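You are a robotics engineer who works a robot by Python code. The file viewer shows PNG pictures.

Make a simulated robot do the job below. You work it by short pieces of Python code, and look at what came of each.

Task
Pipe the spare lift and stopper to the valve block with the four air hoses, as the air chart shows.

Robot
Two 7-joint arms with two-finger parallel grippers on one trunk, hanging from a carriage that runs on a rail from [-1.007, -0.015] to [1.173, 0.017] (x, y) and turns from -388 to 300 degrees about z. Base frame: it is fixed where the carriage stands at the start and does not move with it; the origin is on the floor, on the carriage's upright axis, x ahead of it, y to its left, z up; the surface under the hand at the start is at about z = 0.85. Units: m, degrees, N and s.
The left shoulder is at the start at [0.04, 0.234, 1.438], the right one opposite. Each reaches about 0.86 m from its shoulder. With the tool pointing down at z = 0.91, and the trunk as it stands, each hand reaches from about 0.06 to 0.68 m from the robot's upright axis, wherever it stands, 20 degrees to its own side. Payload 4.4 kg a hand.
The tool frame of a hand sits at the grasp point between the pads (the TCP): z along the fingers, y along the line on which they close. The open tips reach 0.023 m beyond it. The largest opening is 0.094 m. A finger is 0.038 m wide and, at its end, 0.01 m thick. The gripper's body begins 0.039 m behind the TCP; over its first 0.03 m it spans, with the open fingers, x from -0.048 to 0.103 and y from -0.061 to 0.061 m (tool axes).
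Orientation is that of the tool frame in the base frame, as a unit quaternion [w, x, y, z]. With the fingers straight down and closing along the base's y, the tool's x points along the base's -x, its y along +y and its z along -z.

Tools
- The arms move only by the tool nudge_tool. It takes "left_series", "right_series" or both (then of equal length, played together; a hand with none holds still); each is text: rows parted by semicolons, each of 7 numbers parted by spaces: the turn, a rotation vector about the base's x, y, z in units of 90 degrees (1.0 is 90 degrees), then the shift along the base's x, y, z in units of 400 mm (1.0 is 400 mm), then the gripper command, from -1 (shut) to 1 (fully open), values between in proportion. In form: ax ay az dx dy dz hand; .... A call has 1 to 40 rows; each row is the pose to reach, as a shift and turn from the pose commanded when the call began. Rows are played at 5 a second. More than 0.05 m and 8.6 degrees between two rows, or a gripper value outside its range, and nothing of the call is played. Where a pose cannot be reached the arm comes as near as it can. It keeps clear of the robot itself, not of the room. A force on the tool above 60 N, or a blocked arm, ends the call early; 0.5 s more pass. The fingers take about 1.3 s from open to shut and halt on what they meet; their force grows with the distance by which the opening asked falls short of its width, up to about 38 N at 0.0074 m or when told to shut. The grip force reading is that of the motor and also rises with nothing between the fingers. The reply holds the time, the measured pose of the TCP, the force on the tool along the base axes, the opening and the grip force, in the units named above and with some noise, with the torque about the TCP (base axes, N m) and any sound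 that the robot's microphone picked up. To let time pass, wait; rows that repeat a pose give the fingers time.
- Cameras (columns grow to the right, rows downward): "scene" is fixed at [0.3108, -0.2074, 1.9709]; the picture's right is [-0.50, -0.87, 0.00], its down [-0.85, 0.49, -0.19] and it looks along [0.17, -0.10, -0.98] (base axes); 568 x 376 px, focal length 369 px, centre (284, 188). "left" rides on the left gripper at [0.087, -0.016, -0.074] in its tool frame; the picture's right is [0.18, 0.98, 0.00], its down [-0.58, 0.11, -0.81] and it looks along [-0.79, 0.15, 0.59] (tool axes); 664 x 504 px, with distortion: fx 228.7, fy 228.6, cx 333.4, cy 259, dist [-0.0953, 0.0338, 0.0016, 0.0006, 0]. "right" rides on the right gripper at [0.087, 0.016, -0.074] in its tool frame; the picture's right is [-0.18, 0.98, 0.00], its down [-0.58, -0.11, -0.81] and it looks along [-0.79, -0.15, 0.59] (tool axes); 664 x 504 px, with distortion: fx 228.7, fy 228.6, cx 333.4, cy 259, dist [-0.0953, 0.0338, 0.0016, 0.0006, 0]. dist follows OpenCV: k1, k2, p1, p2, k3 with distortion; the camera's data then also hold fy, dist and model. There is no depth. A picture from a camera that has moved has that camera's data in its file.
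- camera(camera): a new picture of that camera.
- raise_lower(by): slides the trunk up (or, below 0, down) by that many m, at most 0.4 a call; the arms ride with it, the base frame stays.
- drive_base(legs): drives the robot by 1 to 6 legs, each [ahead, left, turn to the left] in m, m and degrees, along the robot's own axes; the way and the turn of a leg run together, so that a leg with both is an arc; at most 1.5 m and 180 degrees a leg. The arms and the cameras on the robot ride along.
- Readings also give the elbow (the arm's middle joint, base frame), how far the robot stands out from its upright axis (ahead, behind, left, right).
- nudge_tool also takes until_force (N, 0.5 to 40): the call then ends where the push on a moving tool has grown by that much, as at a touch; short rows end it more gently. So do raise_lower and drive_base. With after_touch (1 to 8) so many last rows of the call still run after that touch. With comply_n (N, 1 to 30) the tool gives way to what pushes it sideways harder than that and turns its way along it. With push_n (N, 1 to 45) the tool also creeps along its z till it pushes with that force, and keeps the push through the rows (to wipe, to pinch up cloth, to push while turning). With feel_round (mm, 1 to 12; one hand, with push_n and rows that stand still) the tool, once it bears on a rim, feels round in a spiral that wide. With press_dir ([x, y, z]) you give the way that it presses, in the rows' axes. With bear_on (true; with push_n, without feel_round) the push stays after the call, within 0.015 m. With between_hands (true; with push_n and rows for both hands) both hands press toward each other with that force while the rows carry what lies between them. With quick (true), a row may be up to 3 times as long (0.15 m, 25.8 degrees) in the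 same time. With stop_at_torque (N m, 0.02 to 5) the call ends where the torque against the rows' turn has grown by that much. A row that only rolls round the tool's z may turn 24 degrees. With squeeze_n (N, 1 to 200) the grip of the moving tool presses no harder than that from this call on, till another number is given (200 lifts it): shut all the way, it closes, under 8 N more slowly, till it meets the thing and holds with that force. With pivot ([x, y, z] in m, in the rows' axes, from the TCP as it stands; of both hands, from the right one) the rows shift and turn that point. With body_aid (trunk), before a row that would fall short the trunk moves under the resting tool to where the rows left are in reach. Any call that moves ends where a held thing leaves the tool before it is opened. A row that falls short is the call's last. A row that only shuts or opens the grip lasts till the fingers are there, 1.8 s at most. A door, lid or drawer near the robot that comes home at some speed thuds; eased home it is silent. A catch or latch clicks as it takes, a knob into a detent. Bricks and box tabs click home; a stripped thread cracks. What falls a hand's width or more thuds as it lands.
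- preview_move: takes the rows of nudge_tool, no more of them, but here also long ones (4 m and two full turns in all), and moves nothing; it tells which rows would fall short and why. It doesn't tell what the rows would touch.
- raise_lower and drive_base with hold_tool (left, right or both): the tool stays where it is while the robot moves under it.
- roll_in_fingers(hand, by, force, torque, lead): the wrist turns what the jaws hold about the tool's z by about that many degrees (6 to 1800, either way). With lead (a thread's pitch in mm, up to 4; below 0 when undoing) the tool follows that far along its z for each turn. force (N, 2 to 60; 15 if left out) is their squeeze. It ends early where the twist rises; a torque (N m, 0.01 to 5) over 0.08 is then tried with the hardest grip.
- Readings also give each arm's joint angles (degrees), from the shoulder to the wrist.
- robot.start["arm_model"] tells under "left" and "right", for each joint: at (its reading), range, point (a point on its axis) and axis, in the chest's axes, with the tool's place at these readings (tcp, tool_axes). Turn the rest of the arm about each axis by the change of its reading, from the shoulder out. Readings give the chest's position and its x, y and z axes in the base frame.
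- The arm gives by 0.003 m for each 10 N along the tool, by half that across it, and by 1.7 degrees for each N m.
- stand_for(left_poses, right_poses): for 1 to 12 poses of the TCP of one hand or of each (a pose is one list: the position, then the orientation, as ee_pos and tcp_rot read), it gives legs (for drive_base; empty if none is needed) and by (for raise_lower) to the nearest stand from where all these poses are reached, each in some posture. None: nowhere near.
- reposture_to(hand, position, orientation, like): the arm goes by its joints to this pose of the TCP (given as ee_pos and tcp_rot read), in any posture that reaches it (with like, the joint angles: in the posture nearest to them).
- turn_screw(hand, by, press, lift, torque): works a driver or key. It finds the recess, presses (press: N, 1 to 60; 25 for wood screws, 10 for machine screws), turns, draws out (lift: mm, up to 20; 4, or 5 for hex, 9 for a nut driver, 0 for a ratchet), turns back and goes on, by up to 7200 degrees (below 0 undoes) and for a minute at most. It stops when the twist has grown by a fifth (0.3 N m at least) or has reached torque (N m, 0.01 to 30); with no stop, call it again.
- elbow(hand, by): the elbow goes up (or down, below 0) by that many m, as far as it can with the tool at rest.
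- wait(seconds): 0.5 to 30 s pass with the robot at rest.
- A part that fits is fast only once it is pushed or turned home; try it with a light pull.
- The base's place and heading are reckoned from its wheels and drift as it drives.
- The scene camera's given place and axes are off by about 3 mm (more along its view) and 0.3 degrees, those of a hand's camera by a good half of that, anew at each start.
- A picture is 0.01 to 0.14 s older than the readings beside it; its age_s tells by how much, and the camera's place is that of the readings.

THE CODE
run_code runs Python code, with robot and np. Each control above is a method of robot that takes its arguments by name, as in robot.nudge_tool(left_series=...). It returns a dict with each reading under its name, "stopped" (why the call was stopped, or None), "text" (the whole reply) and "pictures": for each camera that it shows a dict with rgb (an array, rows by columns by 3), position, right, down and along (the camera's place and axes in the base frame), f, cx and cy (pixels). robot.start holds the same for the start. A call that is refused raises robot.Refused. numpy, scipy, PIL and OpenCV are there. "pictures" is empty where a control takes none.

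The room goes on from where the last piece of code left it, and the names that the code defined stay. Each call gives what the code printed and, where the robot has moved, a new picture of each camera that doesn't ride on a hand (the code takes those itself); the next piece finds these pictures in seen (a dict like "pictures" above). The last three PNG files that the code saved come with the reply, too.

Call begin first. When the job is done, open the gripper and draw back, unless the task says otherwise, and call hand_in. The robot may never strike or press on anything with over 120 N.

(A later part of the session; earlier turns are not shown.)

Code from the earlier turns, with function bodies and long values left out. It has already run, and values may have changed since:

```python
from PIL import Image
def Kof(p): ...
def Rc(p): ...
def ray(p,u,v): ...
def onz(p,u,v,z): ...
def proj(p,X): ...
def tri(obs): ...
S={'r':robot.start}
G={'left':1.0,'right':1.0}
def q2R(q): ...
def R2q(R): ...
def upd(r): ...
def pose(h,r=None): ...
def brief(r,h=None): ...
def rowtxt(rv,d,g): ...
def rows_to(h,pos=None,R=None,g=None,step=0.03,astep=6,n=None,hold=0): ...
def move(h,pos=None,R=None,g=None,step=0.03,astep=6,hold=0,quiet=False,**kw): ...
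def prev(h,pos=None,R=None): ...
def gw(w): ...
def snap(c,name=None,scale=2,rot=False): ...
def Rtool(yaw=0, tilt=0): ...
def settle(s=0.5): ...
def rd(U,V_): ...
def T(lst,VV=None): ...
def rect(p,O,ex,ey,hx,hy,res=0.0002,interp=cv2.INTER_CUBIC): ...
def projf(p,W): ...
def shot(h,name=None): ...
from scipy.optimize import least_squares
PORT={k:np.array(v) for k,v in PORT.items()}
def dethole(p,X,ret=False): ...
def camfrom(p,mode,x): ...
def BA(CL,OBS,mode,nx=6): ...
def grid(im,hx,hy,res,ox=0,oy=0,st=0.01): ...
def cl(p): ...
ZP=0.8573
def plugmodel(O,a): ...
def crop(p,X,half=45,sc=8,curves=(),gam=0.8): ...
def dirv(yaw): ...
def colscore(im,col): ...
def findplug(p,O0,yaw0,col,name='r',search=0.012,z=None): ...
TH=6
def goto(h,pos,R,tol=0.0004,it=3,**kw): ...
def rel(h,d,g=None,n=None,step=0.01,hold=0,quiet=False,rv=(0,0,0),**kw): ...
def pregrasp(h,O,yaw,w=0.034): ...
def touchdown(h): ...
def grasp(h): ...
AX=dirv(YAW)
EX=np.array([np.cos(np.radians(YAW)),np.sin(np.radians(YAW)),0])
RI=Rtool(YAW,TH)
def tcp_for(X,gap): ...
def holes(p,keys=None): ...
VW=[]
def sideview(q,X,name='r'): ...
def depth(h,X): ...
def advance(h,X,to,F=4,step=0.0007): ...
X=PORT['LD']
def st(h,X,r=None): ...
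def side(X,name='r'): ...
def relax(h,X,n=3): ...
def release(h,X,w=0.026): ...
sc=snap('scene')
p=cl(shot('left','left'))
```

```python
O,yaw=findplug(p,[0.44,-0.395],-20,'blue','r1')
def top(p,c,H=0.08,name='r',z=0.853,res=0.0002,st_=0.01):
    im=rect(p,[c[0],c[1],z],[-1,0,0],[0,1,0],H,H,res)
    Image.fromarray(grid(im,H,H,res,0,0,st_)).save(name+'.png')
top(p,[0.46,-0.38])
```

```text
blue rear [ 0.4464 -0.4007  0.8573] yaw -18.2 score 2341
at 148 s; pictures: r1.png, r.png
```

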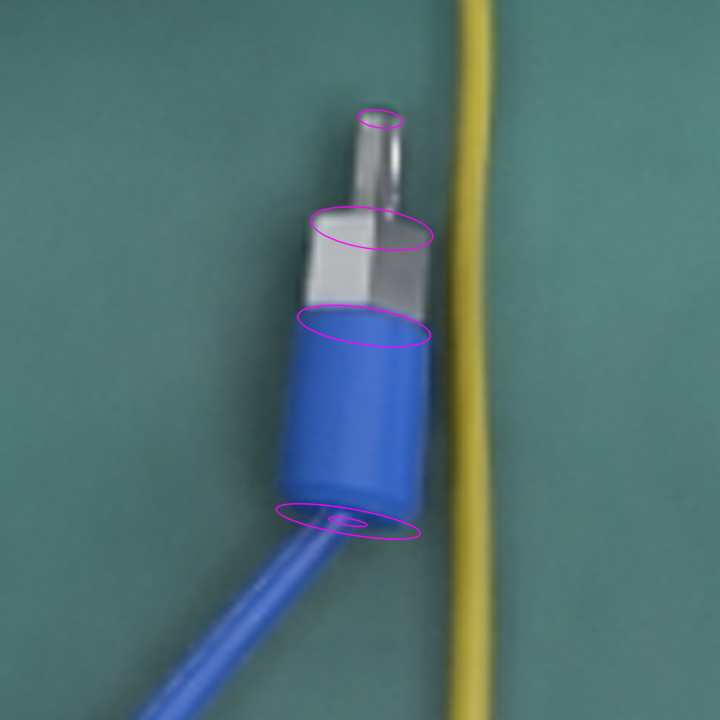

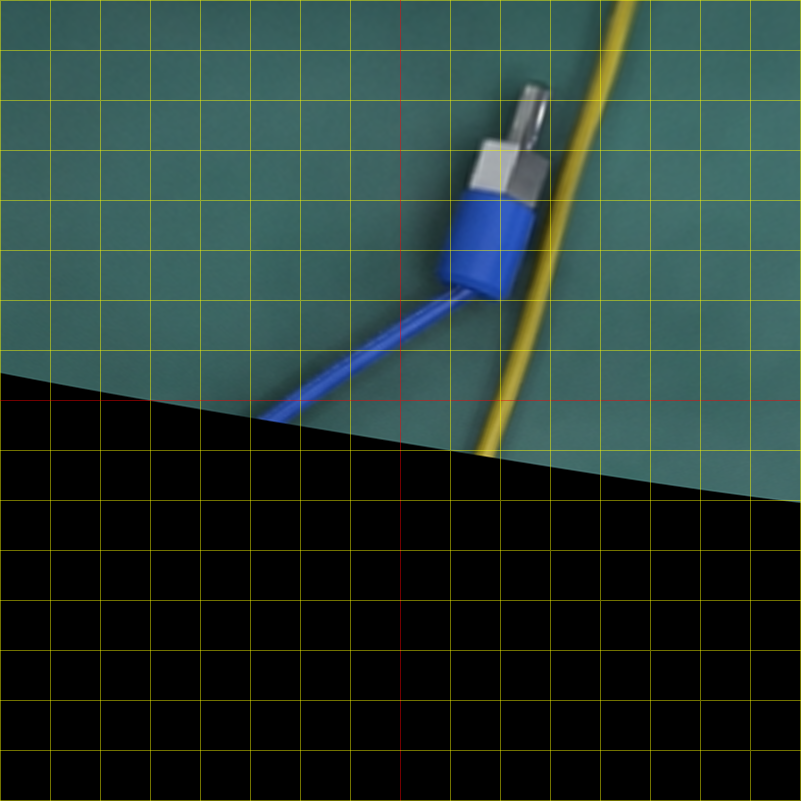

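```python
Rh=Rtool(-58,0)
move('left',[0.477,-0.3815,0.90],Rh,g=gw(0.016),quiet=True,hold=1)
goto('left',[0.477,-0.3815,0.880],Rh)
p=cl(shot('left','v1'))
touchdown('left')
rel('left',[0,0,0.0004],quiet=True)
r=rel('left',[0,0,0],g=gw(0.0015),hold=3)
p=cl(shot('left','v2'))
```

```text
touch True [0.4758, -0.3823, 0.8734] [0.9, 0.3, 0.4]
[0.4758, -0.3823, 0.8734] [0.4, 0.5, 0.7]
left t 157.2 pos [0.4758, -0.3823, 0.8734] q [0.001, 0.962, 0.274, 0.003] F [-0.4, -0.7, 0.7] T [0.0, -0.02, -0.01] w 0.0028 gf 37.8
left joints allow a turn about the tool's z of: [220.0, -210.0]
at 158 s; pictures: scene, v1.png, v2.png
```

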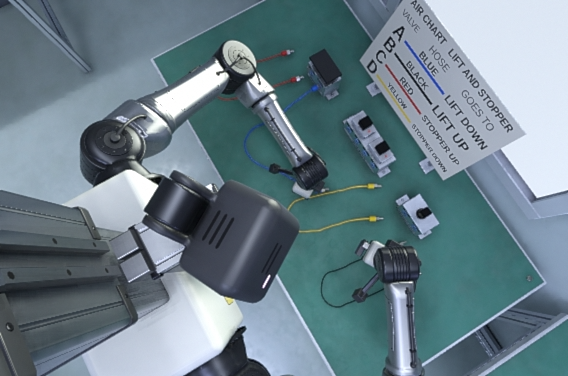

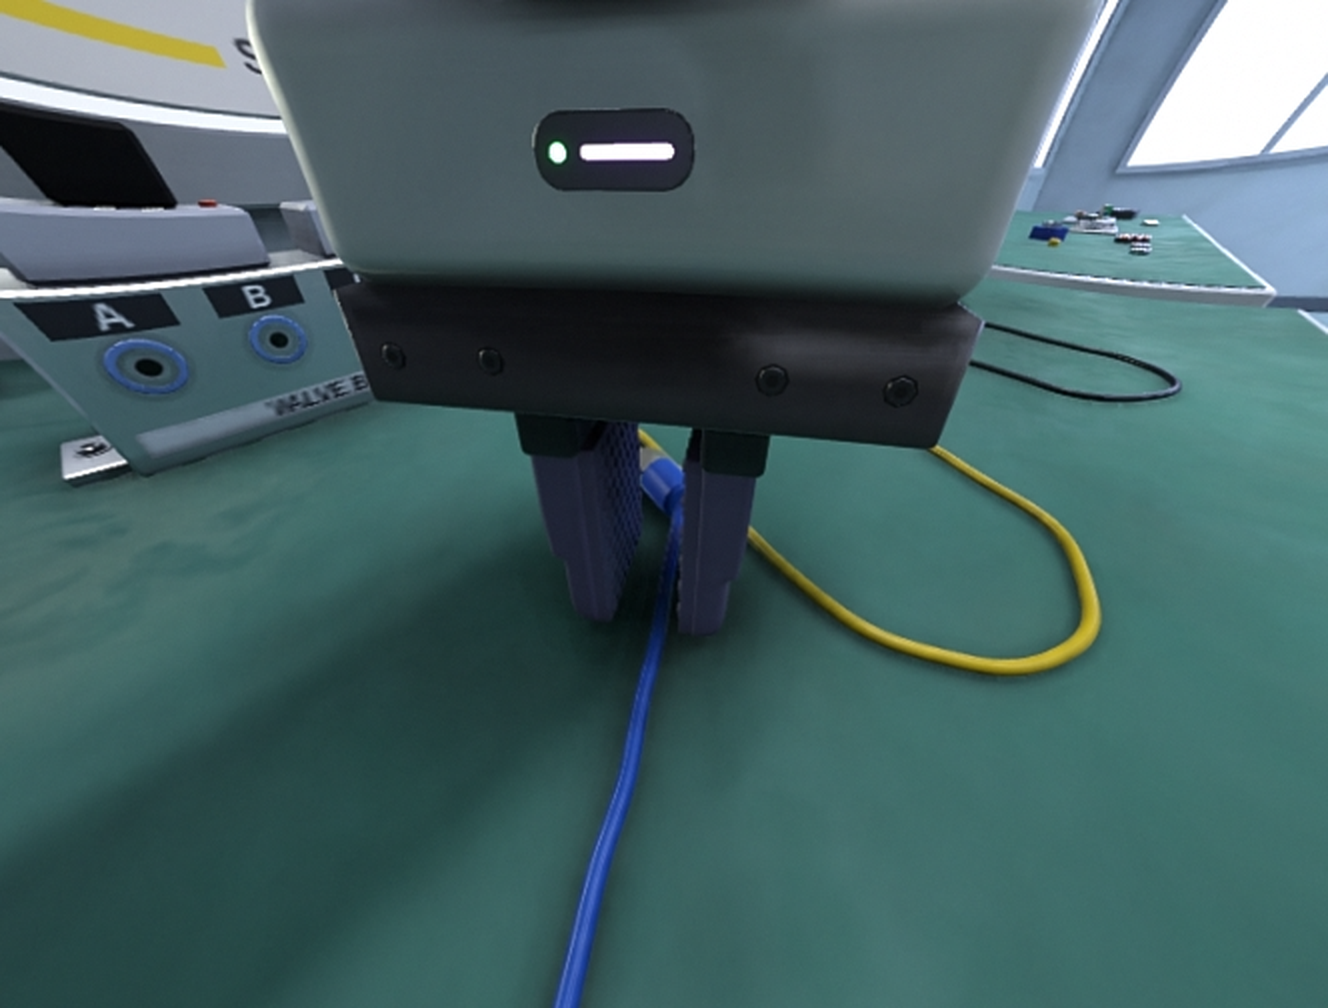

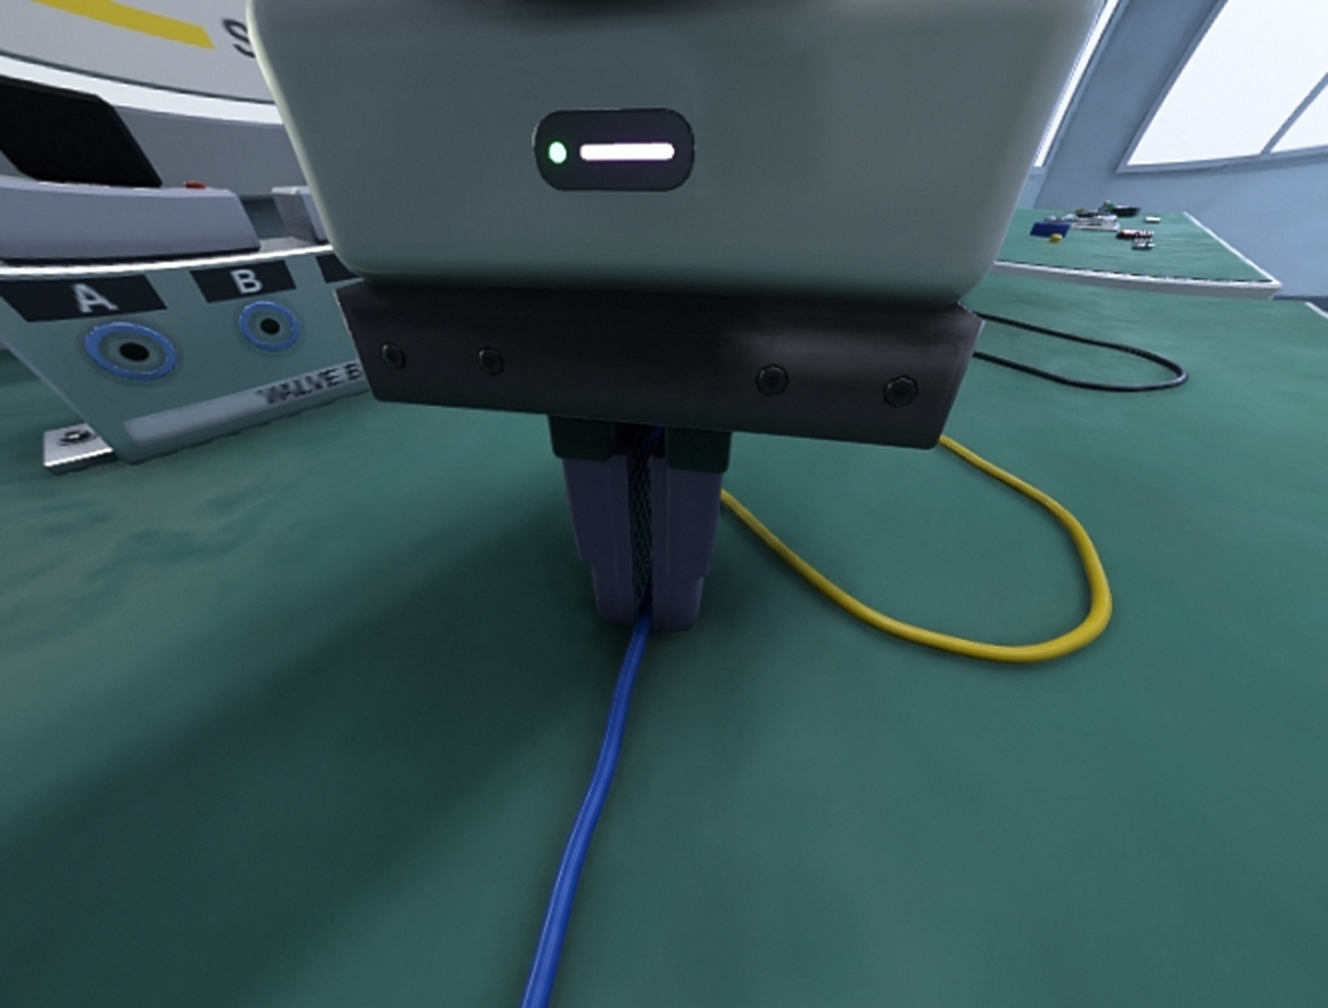

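```python
rel('left',[0,0,0.005],quiet=True)
move('left',[0.54,-0.385,0.8785],Rtool(-25,0),step=0.008,astep=4)
rel('left',[0,0,-0.002],quiet=True)
rel('left',[0,0,0],g=gw(0.02),hold=2,quiet=True)
rel('left',[0,0,0.04],quiet=True)
move('left',[0.52,-0.46,0.93],Rtool(-15,-5),g=gw(0.05),quiet=True)
p=cl(shot('left','left'))
```

```text
left t 160.5 pos [0.5394, -0.3848, 0.8801] q [0.002, 0.842, 0.54, 0.0] F [0.3, 0.5, -0.6] T [-0.03, 0.0, -0.03] w 0.0028 gf 38.5
left joints allow a turn about the tool's z of: [250.0, -190.0]
at 165 s; pictures: scene, left.png
```

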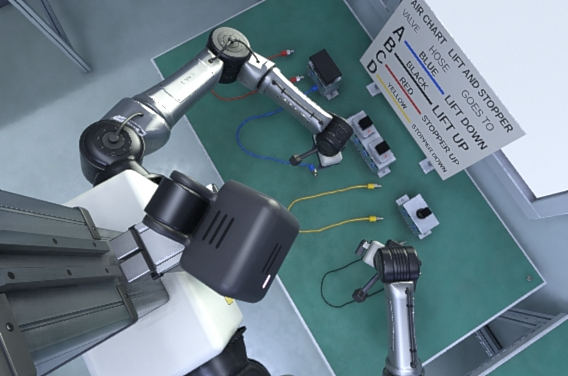

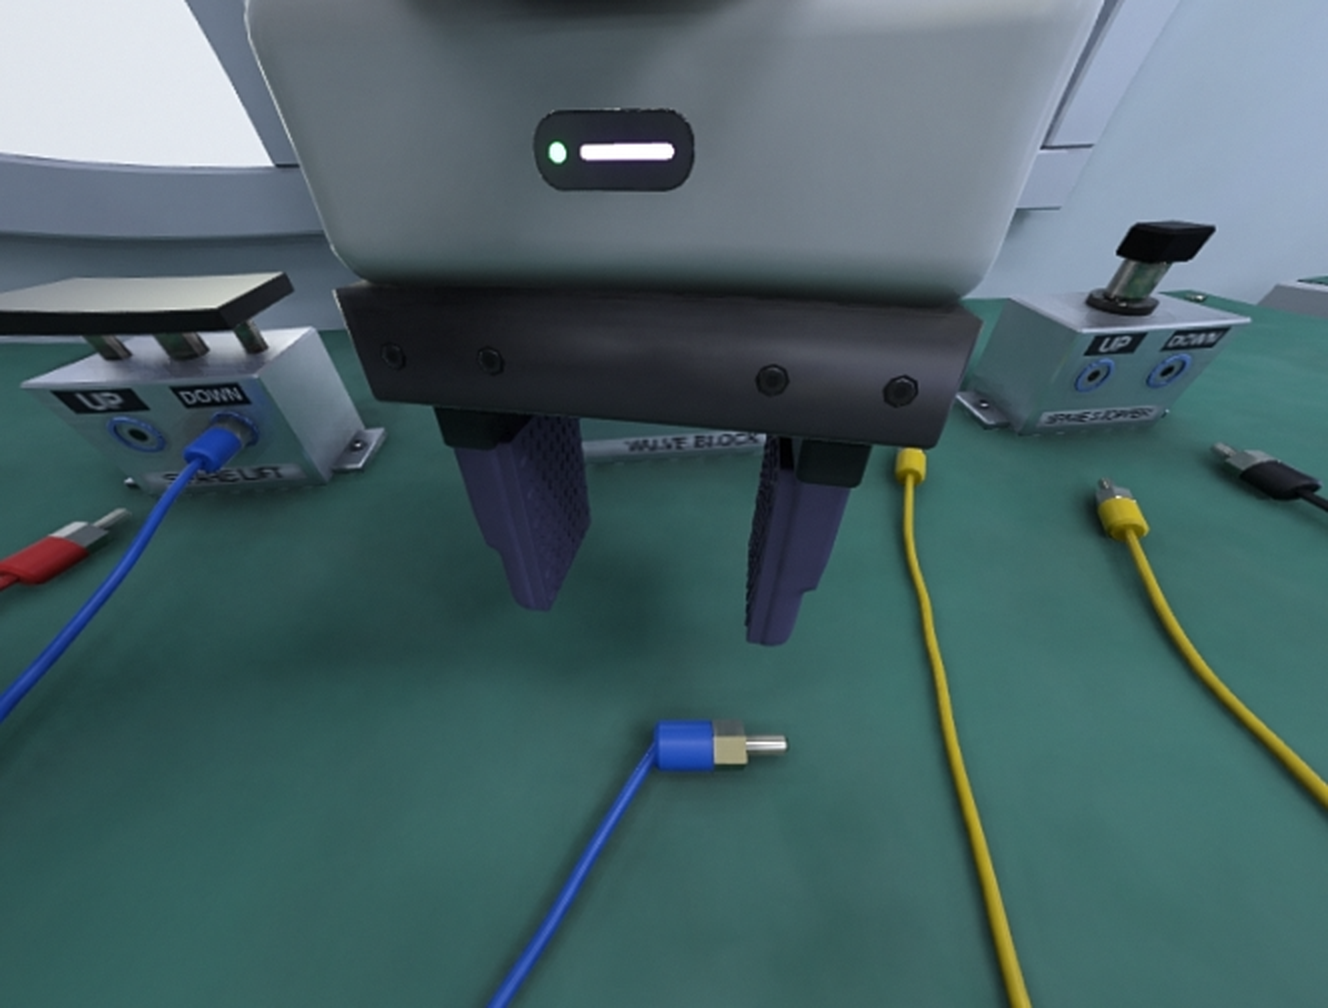

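```python
o=onz(p,*rd(657,745),ZP)
O,yaw=findplug(p,o,-100,'blue','r1',search=0.006)
top(p,O)
```

```text
blue rear [ 0.5268 -0.4303  0.8573] yaw -97.1 score 2308
at 165 s; pictures: r1.png, r.png
```

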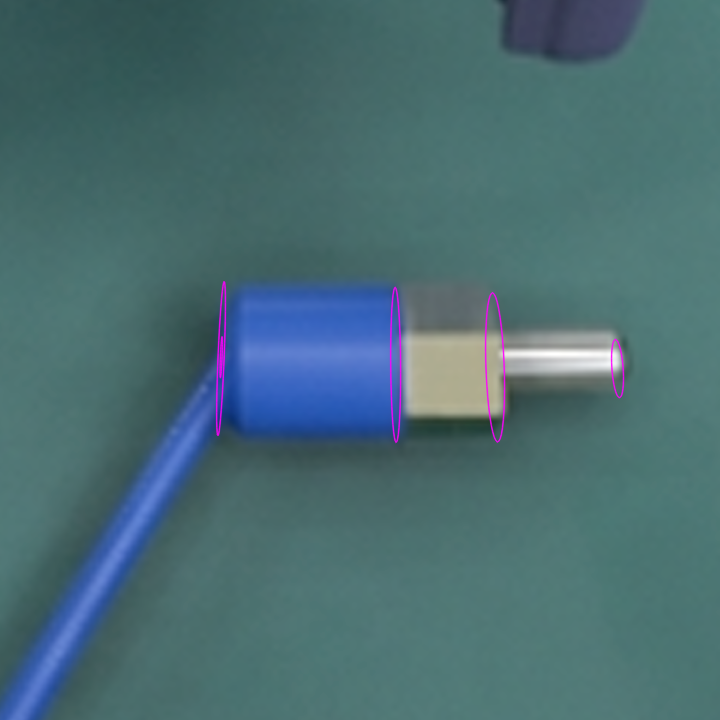

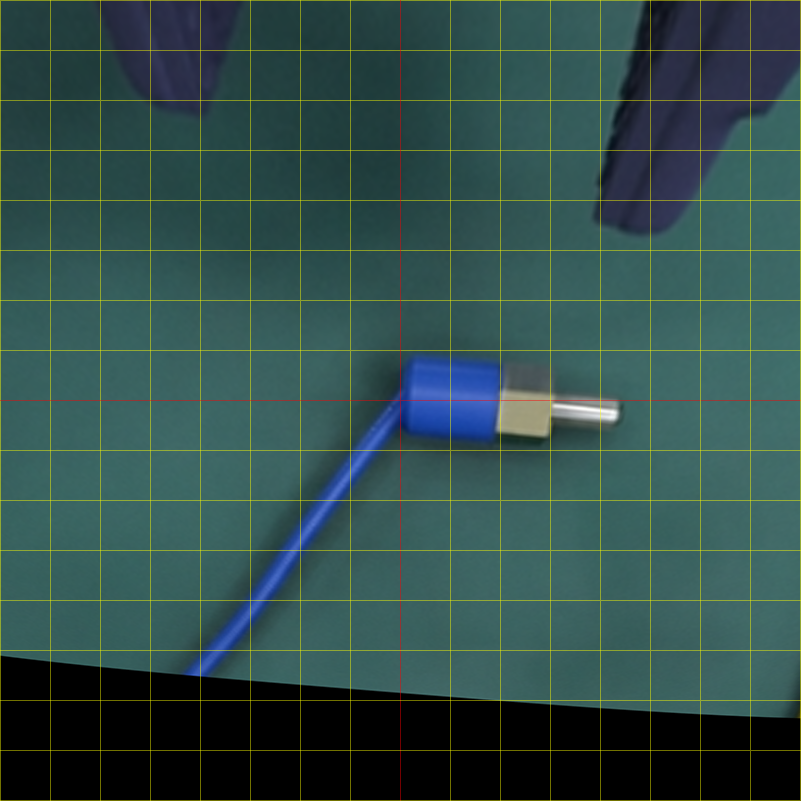

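```python
move('left',[0.53,-0.43,0.93],Rtool(-90,TH),g=gw(0.085),quiet=True)
pregrasp('left',O,-90,w=0.085)
touchdown('left')
rel('left',[0,0,0.0006],quiet=True)
p=cl(shot('left','v1'))
rows=[rowtxt([0,0,0],[0,0,0],gw(w)) for w in np.linspace(0.08,0.028,10)]
G['left']=gw(0.028)
r=upd(robot.nudge_tool(left_series=';'.join(rows)));brief(r,'left')
p=cl(shot('left','v2'))
O2,yaw2=findplug(p,O,-90,'blue','r',search=0.009)
t,R=pose('left');print('rear in tool',R.T@(O2-t))
```

```text
left t 170.5 pos [0.5318, -0.4302, 0.8806] q [-0.003, 0.999, 0.001, -0.054] F [-1.0, -0.6, -1.0] T [0.0, -0.01, -0.04] w 0.085 gf 0.0
left joints allow a turn about the tool's z of: [170.0, -250.0]
touch True [0.5325, -0.4312, 0.8748] [-0.5, -0.2, 0.6]
[0.5325, -0.4312, 0.8749] [-0.7, 0.9, 1.0]
left t 178.5 pos [0.5327, -0.4314, 0.8748] q [-0.002, 0.999, 0.001, -0.049] F [0.0, -0.2, 0.5] T [0.0, 0.02, -0.01] w 0.0281 gf 0.1
left joints allow a turn about the tool's z of: [170.0, -250.0]
blue rear [ 0.518  -0.4393  0.8573] yaw -91.1 score 3706
rear in tool [-0.0129  0.0079  0.0188]
at 179 s; pictures: scene, v1.png, v2.png, r.png
```

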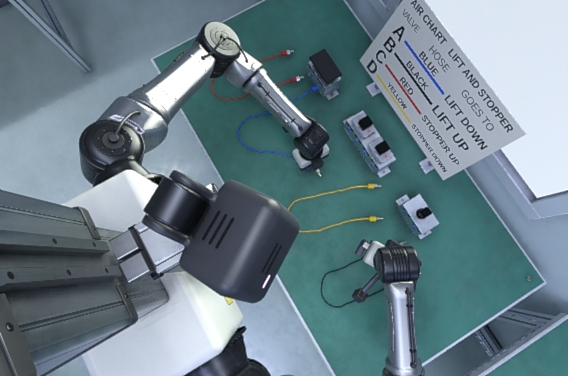

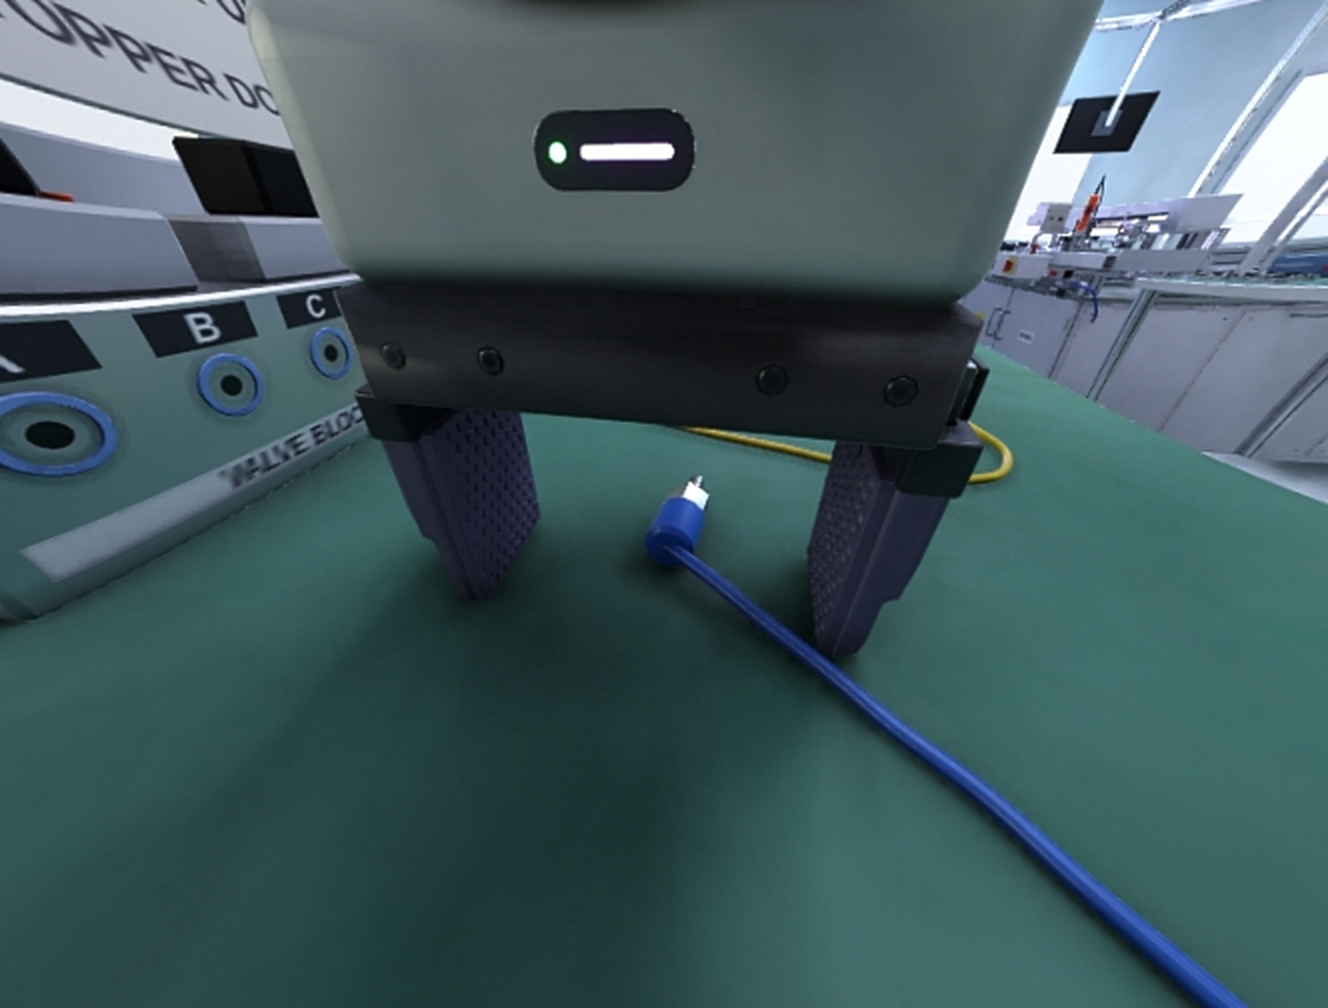

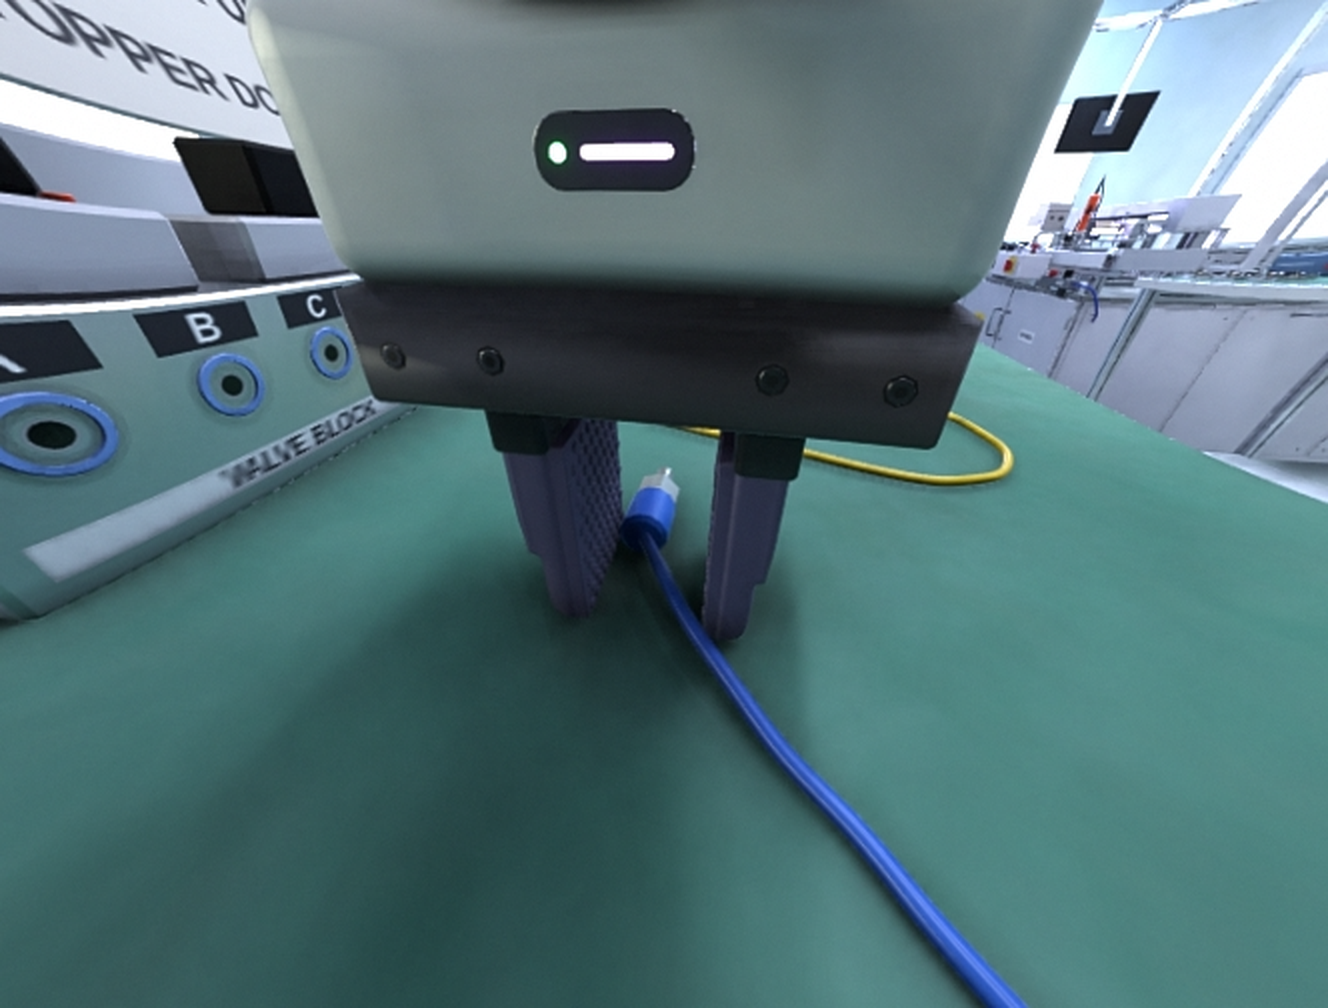

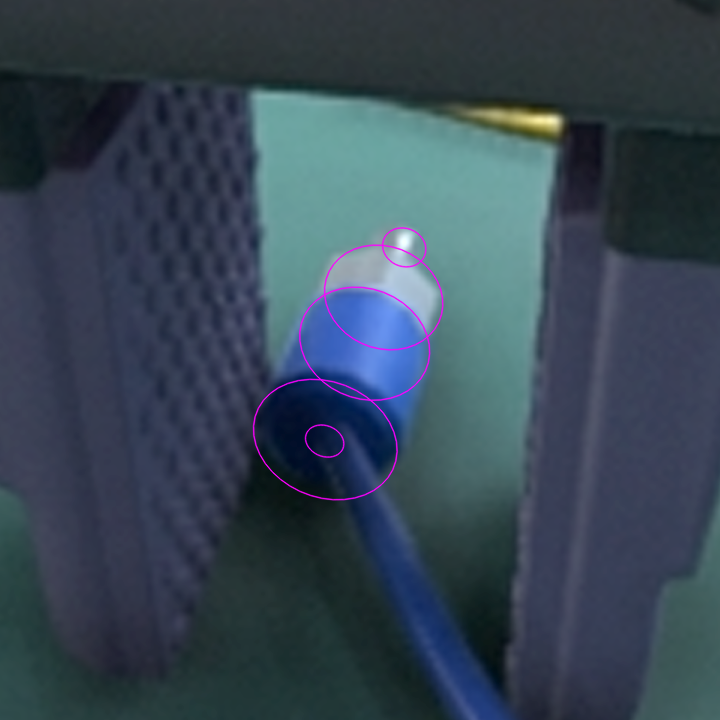

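```python
def intool(h,col,yaw,name='r'):
    p=cl(shot(h));t,R=p['tcp'],p['R']
    O2,yaw2=findplug(p,t+dirv(yaw)*0.005,yaw,col,name,search=0.006)
    d=O2-t;print('rear ahead of tcp',round(d@dirv(yaw)*1000,1),'lat',round((R.T@d)[1]*1000,1),'dz',round(d[2]*1000,1));return d@dirv(yaw)
rel('left',dirv(-90)*0.012+[0,0,0.001],step=0.002,hold=1)
intool('left','blue',-90,'r1')
rel('left',[0,0,0],g=gw(0.019),hold=2)
intool('left','blue',-90,'r2')
```

```text
left t 180.8 pos [0.5214, -0.4303, 0.8765] q [-0.002, 0.999, 0.001, -0.049] F [-0.3, 0.1, 0.0] T [0.01, -0.01, -0.02] w 0.0281 gf 0.1
left joints allow a turn about the tool's z of: [170.0, -250.0]
blue rear [ 0.5162 -0.4376  0.8573] yaw -92.6 score 3634
rear ahead of tcp 5.3 lat 7.5 dz -19.1
left t 182.5 pos [0.5215, -0.4302, 0.8764] q [-0.002, 0.999, 0.001, -0.049] F [0.1, 0.0, 0.3] T [-0.02, 0.02, 0.0] w 0.0194 gf 0.3
left joints allow a turn about the tool's z of: [170.0, -250.0]
blue rear [ 0.5153 -0.4341  0.8573] yaw -93.0 score 3567
rear ahead of tcp 6.2 lat 4.0 dz -19.1
at 183 s; pictures: scene, r1.png, r2.png
```

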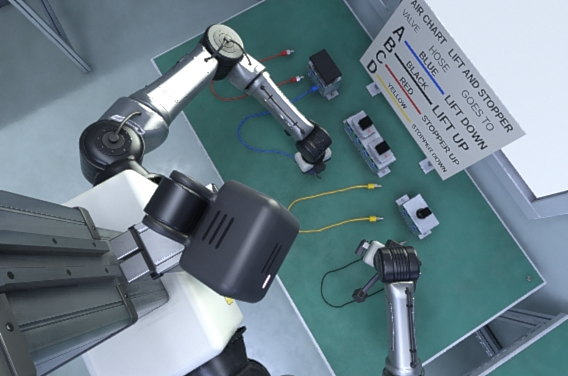

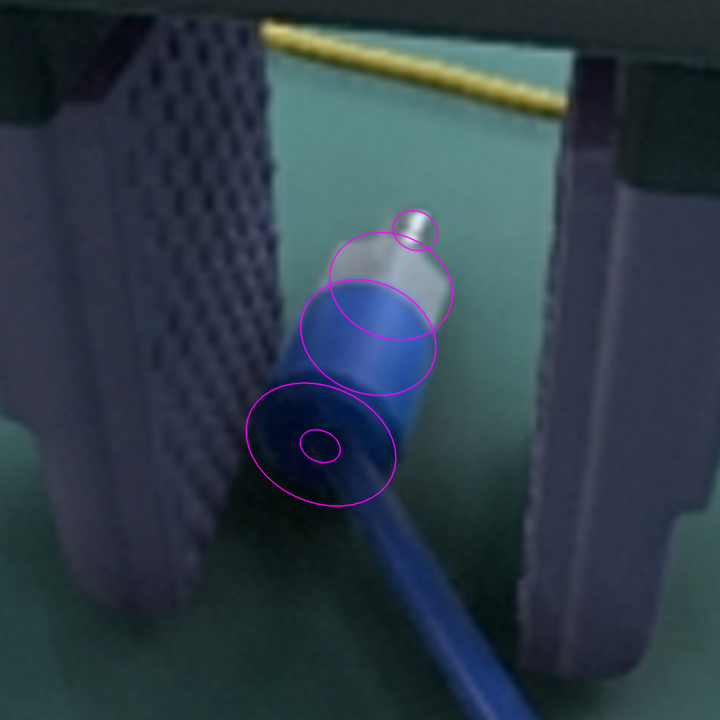

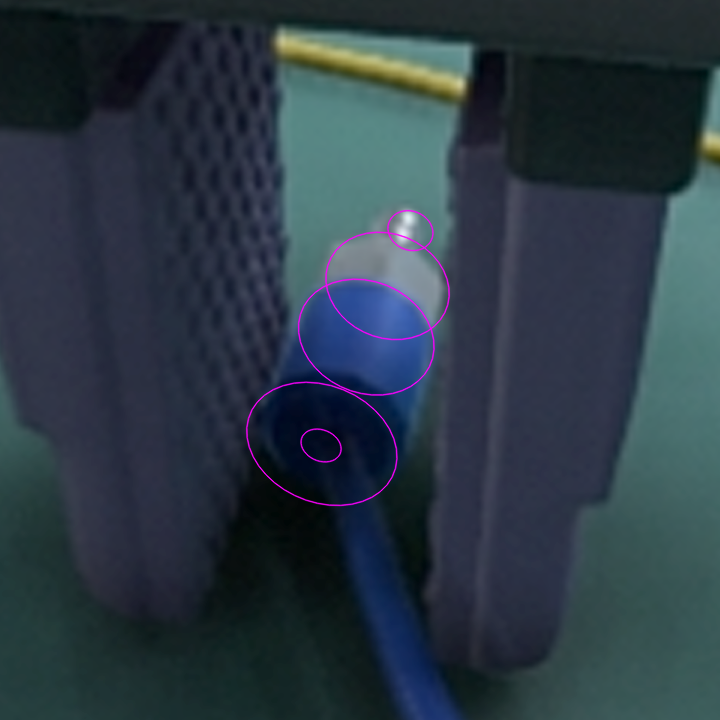

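```python
REF=VW[2]
rel('left',dirv(-90)*0.0015+[0,0,0.001],n=2,hold=1,quiet=True)
touchdown('left')
sa=intool('left','blue',-90,None)
grasp('left')
rel('left',[0,0,0.045],step=0.01,quiet=True)
move('left',[0.545,-0.47,0.92],Rtool(-40,TH),step=0.015,astep=5,quiet=True)
move('left',tcp_for(PORT['A'],0.02)+[0,0,0.008],RI,step=0.015,astep=5,quiet=True)
p=cl(shot('left','left'))
def gripcrop(p):
    return crop(p,p['tcp']+p['R']@np.array([-0.015,0,0.018]),36,10,gam=0.6)
Image.fromarray(np.hstack([gripcrop(REF),gripcrop(p)])).save('r.png')
```

```text
touch True [0.5185, -0.431, 0.8751] [0.8, 0.1, 0.2]
[0.5186, -0.4311, 0.8751] [1.2, 0.0, -0.5]
blue rear [ 0.5114 -0.4349  0.8573] yaw -93.2 score 3738
rear ahead of tcp 7.2 lat 3.8 dz -17.8
left t 188.0 pos [0.5185, -0.4311, 0.8752] q [-0.002, 0.999, 0.001, -0.05] F [-0.7, -0.4, 1.6] T [0.03, 0.01, -0.02] w 0.0133 gf 37.6
left joints allow a turn about the tool's z of: [170.0, -250.0]
left t 188.5 pos [0.5186, -0.4311, 0.8752] q [-0.002, 0.999, 0.001, -0.05] F [-0.4, -0.6, -0.1] T [-0.01, 0.03, 0.01] w 0.0133 gf 38.2
at 195 s; pictures: scene, left.png, r.png
```

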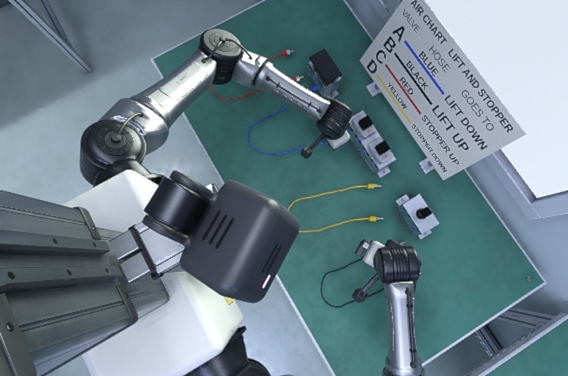

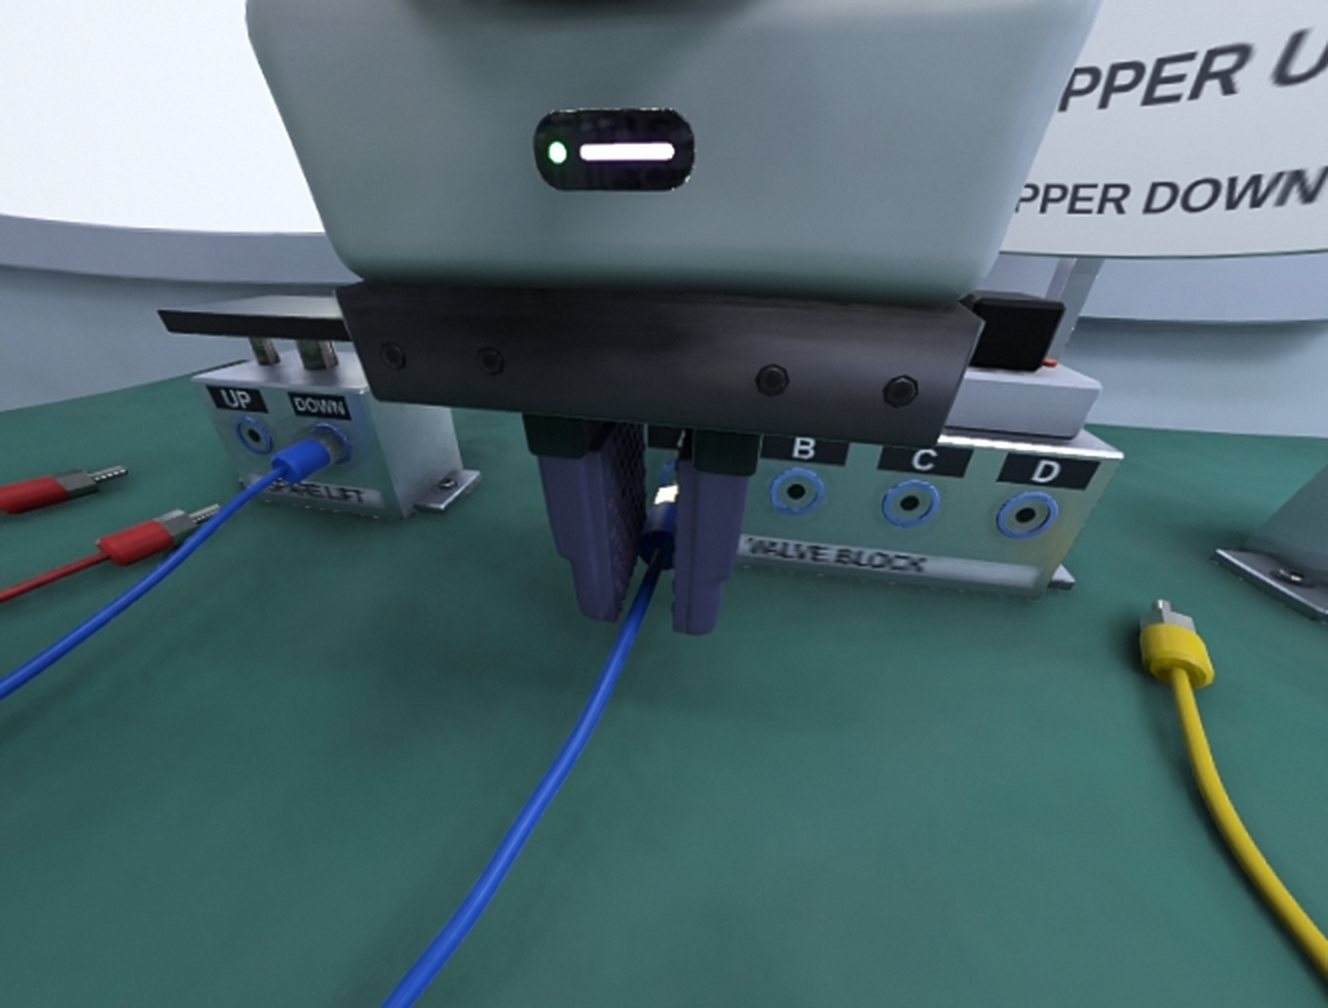

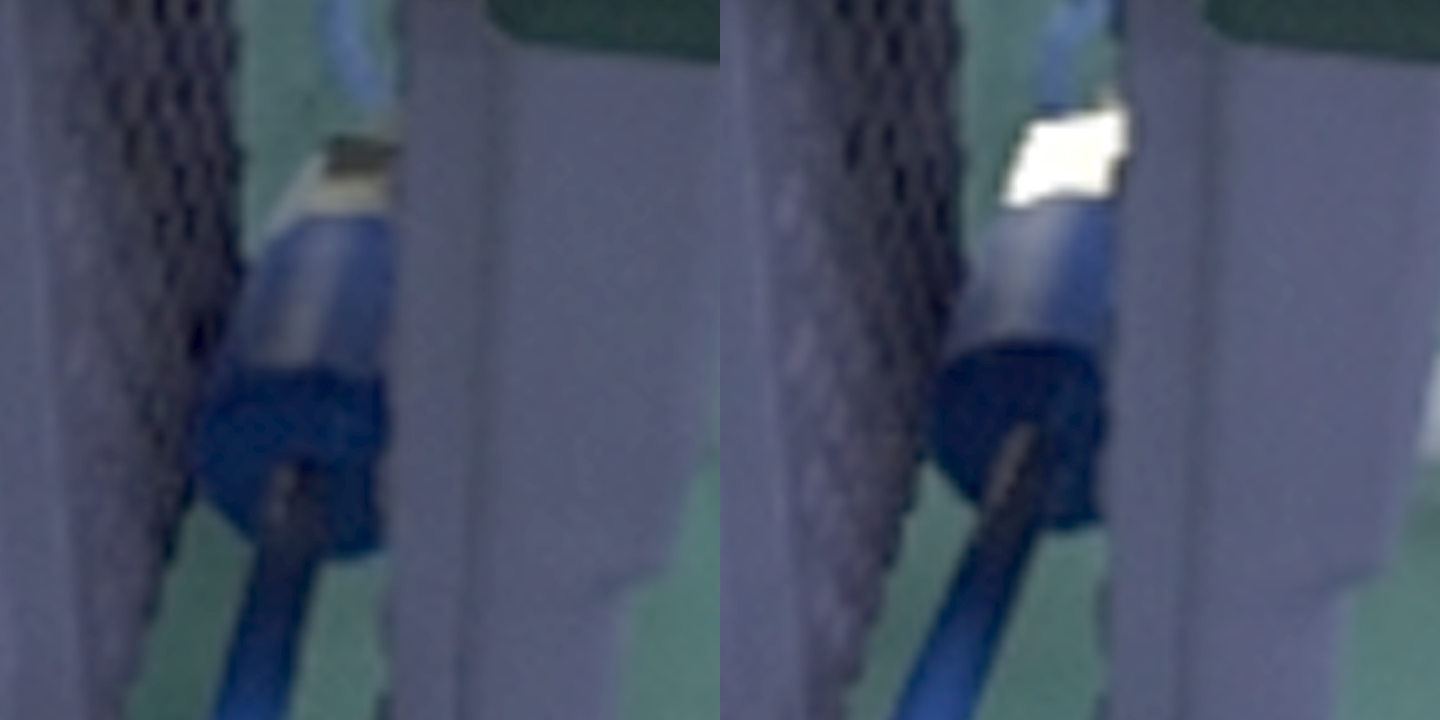

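```python
BL={'V':dict(A=0,B=-0.04405,C=-0.0881,D=-0.13215),'L':dict(LD=0,LU=0.0478),'S':dict(SU=0,SD=-0.0478)}
def fitblock(views,b,sy=0.003,sz=0.002,setit=True,skip=()):
    off=BL[b];k0=list(off)[0];X0=PORT[k0].copy();obs=[]
    for p in views:
        for k in off:
            if k in skip: continue
            d=dethole(p,PORT[k])
            if d and 0.0061<d[2]<0.0074: obs.append((p,k,d[0]))
    def res(v): return np.concatenate([(projf(p,X0+v+EX*off[k])[0]-uv)/0.3 for p,k,uv in obs]+[[v[0]/0.02,v[1]/sy,v[2]/sz]])
    s=least_squares(res,np.zeros(3),x_scale=0.001)
    print(b,[k for _,k,_ in obs],'shift',np.round(s.x*1000,1),k0,X0+s.x,'res px',np.round(s.fun[:-3]*0.3,2))
    if setit:
        for k in off: PORT[k]=X0+s.x+EX*off[k]
PORT['A']=np.array([0.5575,-0.583,0.893])
for k in 'BCD': PORT[k]=PORT['A']+EX*BL['V'][k]
fitblock([p],'V')
TIPD=0.0478
goto('left',tcp_for(PORT['A'],0.005),RI,step=0.005);brief(S['r'],'left')
p=cl(shot('left','left'));fitblock([p],'V');print(depth('left',PORT['A']))
```

```text
V ['B', 'C', 'D'] shift [0.3 0.1 0.5] A [ 0.5578 -0.5829  0.8935] res px [-0.01  0.01  0.   -0.03  0.01  0.01]
left t 197.5 pos [0.556, -0.5309, 0.9104] q [0.038, 0.702, 0.711, -0.037] F [-0.5, -0.7, -1.3] T [0.02, 0.03, 0.01] w 0.0133 gf 37.7
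left joints allow a turn about the tool's z of: [240.0, -170.0]
V ['B', 'C', 'D'] shift [-0.2 -1.  -0.4] A [ 0.5576 -0.584   0.8931] res px [-0.02  0.13  0.05 -0.   -0.03 -0.13]
[-0.7 -5.5  0.8]
at 198 s; pictures: scene, left.png
```

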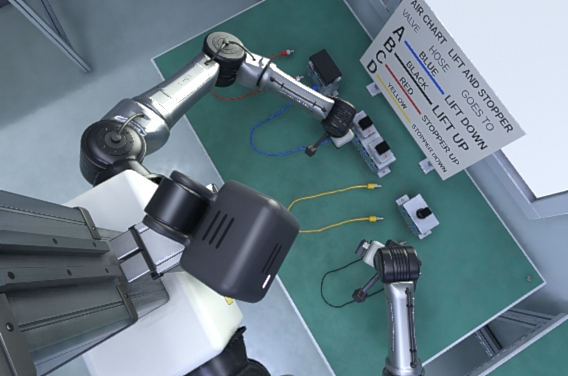

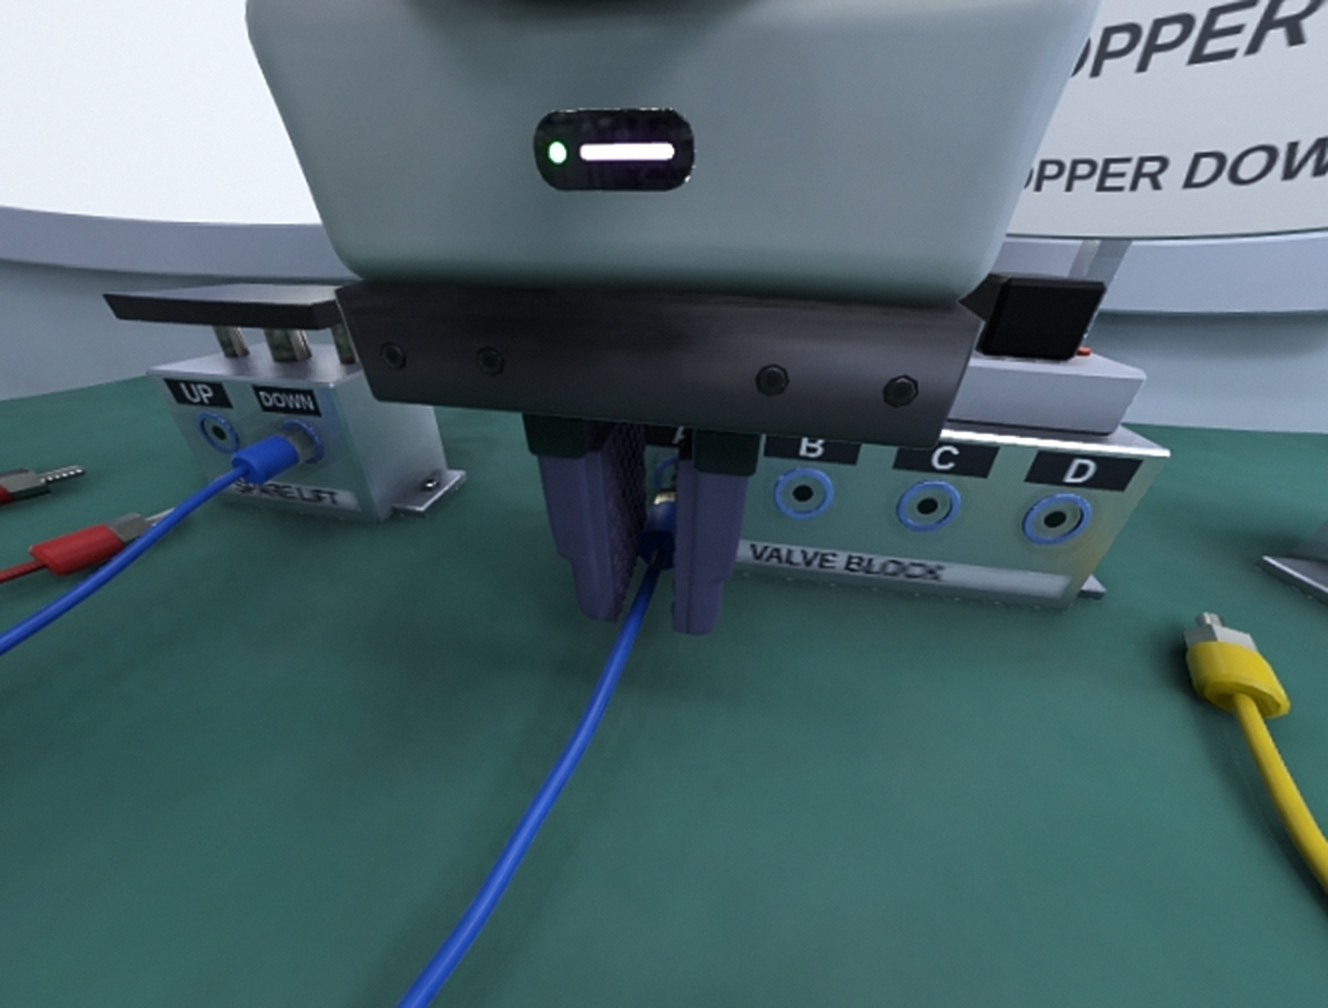

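```python
X=PORT['A'].copy()+[-0.0003,0,-0.0002]
advance('left',X,-0.002)
r=advance('left',X,0.006)
r=settle();st('left',X)
```

```text
lat,depth,z [-0.1 -1.1 -0.5] F [-0.2, -0.1, -0.6] T [-0.04, 0.01, 0.02] w 0.0133 None []
lat,depth,z [ 1.2  4.1 -0. ] F [-0.6, 1.3, 1.0] T [0.01, -0.03, -0.03] w 0.0133 stopped in row 11 (left hand): the force on the tool changed by as muc []
lat,depth,z [ 1.2  4.1 -0. ] F [0.0, -0.1, -0.2] T [0.03, -0.02, -0.04] w 0.0133 []
at 203 s; pictures: scene
```

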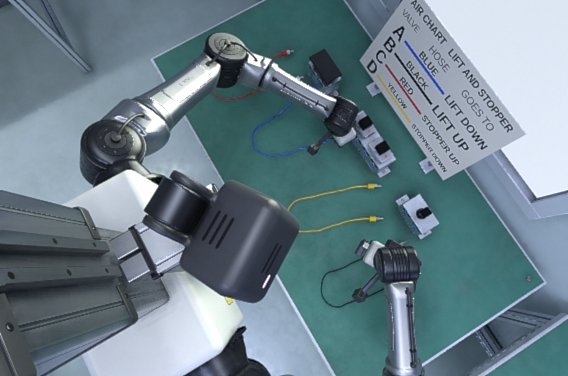

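```python
def push(h,X,Fmax=22,nmax=18):
    snapped=False
    for i in range(nmax):
        F=np.array(S['r'][h+'_wrist_force'])
        cor=EX*np.clip(F@EX*0.00008,-0.0003,0.0003)*(abs(F@EX)>1.5)+np.array([0,0,np.clip(F[2]*0.00012,-0.0005,0.0005)*(abs(F[2])>1.5)])
        r=rel(h,AX*0.0017+cor,n=2,hold=1,quiet=True);st(h,X)
        F=np.array(r[h+'_wrist_force'])
        if 'snap' in r['text']: snapped=True
        if r['stopped'] or r[h+'_ft_torque'][0]<-0.3: print('check!');return False
        if -F@AX>(14 if snapped else Fmax): break
    return snapped
def pulltest(h,X):
    d0=depth(h,X)[1];F=np.array(S['r'][h+'_wrist_force'])
    rel(h,AX*(F@AX)*0.00045+[0,0,-0.001],n=4,hold=2,quiet=True);st(h,X)
    for i in range(8):
        F=np.array(S['r'][h+'_wrist_force'])
        r=rel(h,-AX*0.0013+[0,0,np.clip(F[2]*0.00015,-0.0007,0.0007)],n=2,hold=2,quiet=True);st(h,X)
        if np.array(r[h+'_wrist_force'])@AX>4.5: break
    ok=np.array(r[h+'_wrist_force'])@AX>4.5 and depth(h,X)[1]>d0-2.5
    print('holds',ok);return ok
ok=push('left',X);print(ok)
if ok: ok=pulltest('left',X)
```

```text
lat,depth,z [1.1 4.3 0.3] F [1.1, 3.2, -1.0] T [0.08, 0.03, 0.0] w 0.0133 []
lat,depth,z [0.2 5.3 0.4] F [0.2, 2.2, 0.8] T [-0.01, -0.02, -0.01] w 0.0133 []
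lat,depth,z [-0.2  5.9  1.2] F [-0.4, 4.5, 2.3] T [-0.04, 0.01, 0.02] w 0.0133 []
lat,depth,z [-1.1  5.8  0.5] F [0.0, 5.9, 1.2] T [0.05, 0.0, -0.05] w 0.0133 []
lat,depth,z [-0.3  7.8  0.1] F [-0.1, 7.4, 1.6] T [0.1, -0.02, 0.02] w 0.0133 []
lat,depth,z [0.1 7.  0.3] F [-0.3, 10.6, 2.2] T [0.05, 0.02, 0.01] w 0.0133 []
lat,depth,z [ 0.2 10.3  0.2] F [0.1, 9.6, 0.3] T [0.05, -0.03, 0.05] w 0.0133 []
lat,depth,z [-1.  11.9  0.3] F [0.3, 8.9, 1.9] T [0.08, 0.02, -0.01] w 0.0133 ['heard: snap']
lat,depth,z [ 0.6 12.6 -0.3] F [0.5, 12.1, 3.2] T [0.05, 0.03, 0.05] w 0.0133 []
lat,depth,z [ 0.5 12.6 -0.2] F [0.9, 15.7, 2.9] T [0.06, -0.03, 0.04] w 0.0133 []
True
lat,depth,z [ 0.5 12.5 -0.4] F [-0.5, 0.3, -2.0] T [0.13, -0.03, 0.02] w 0.0133 []
lat,depth,z [ 0.5 12.5 -0.5] F [-2.1, -1.7, -1.2] T [0.06, 0.0, -0.02] w 0.0133 []
lat,depth,z [ 0.6 12.4 -0.5] F [-0.6, -5.6, -4.4] T [0.08, 0.0, -0.03] w 0.0133 []
holds True
at 213 s; pictures: scene
```

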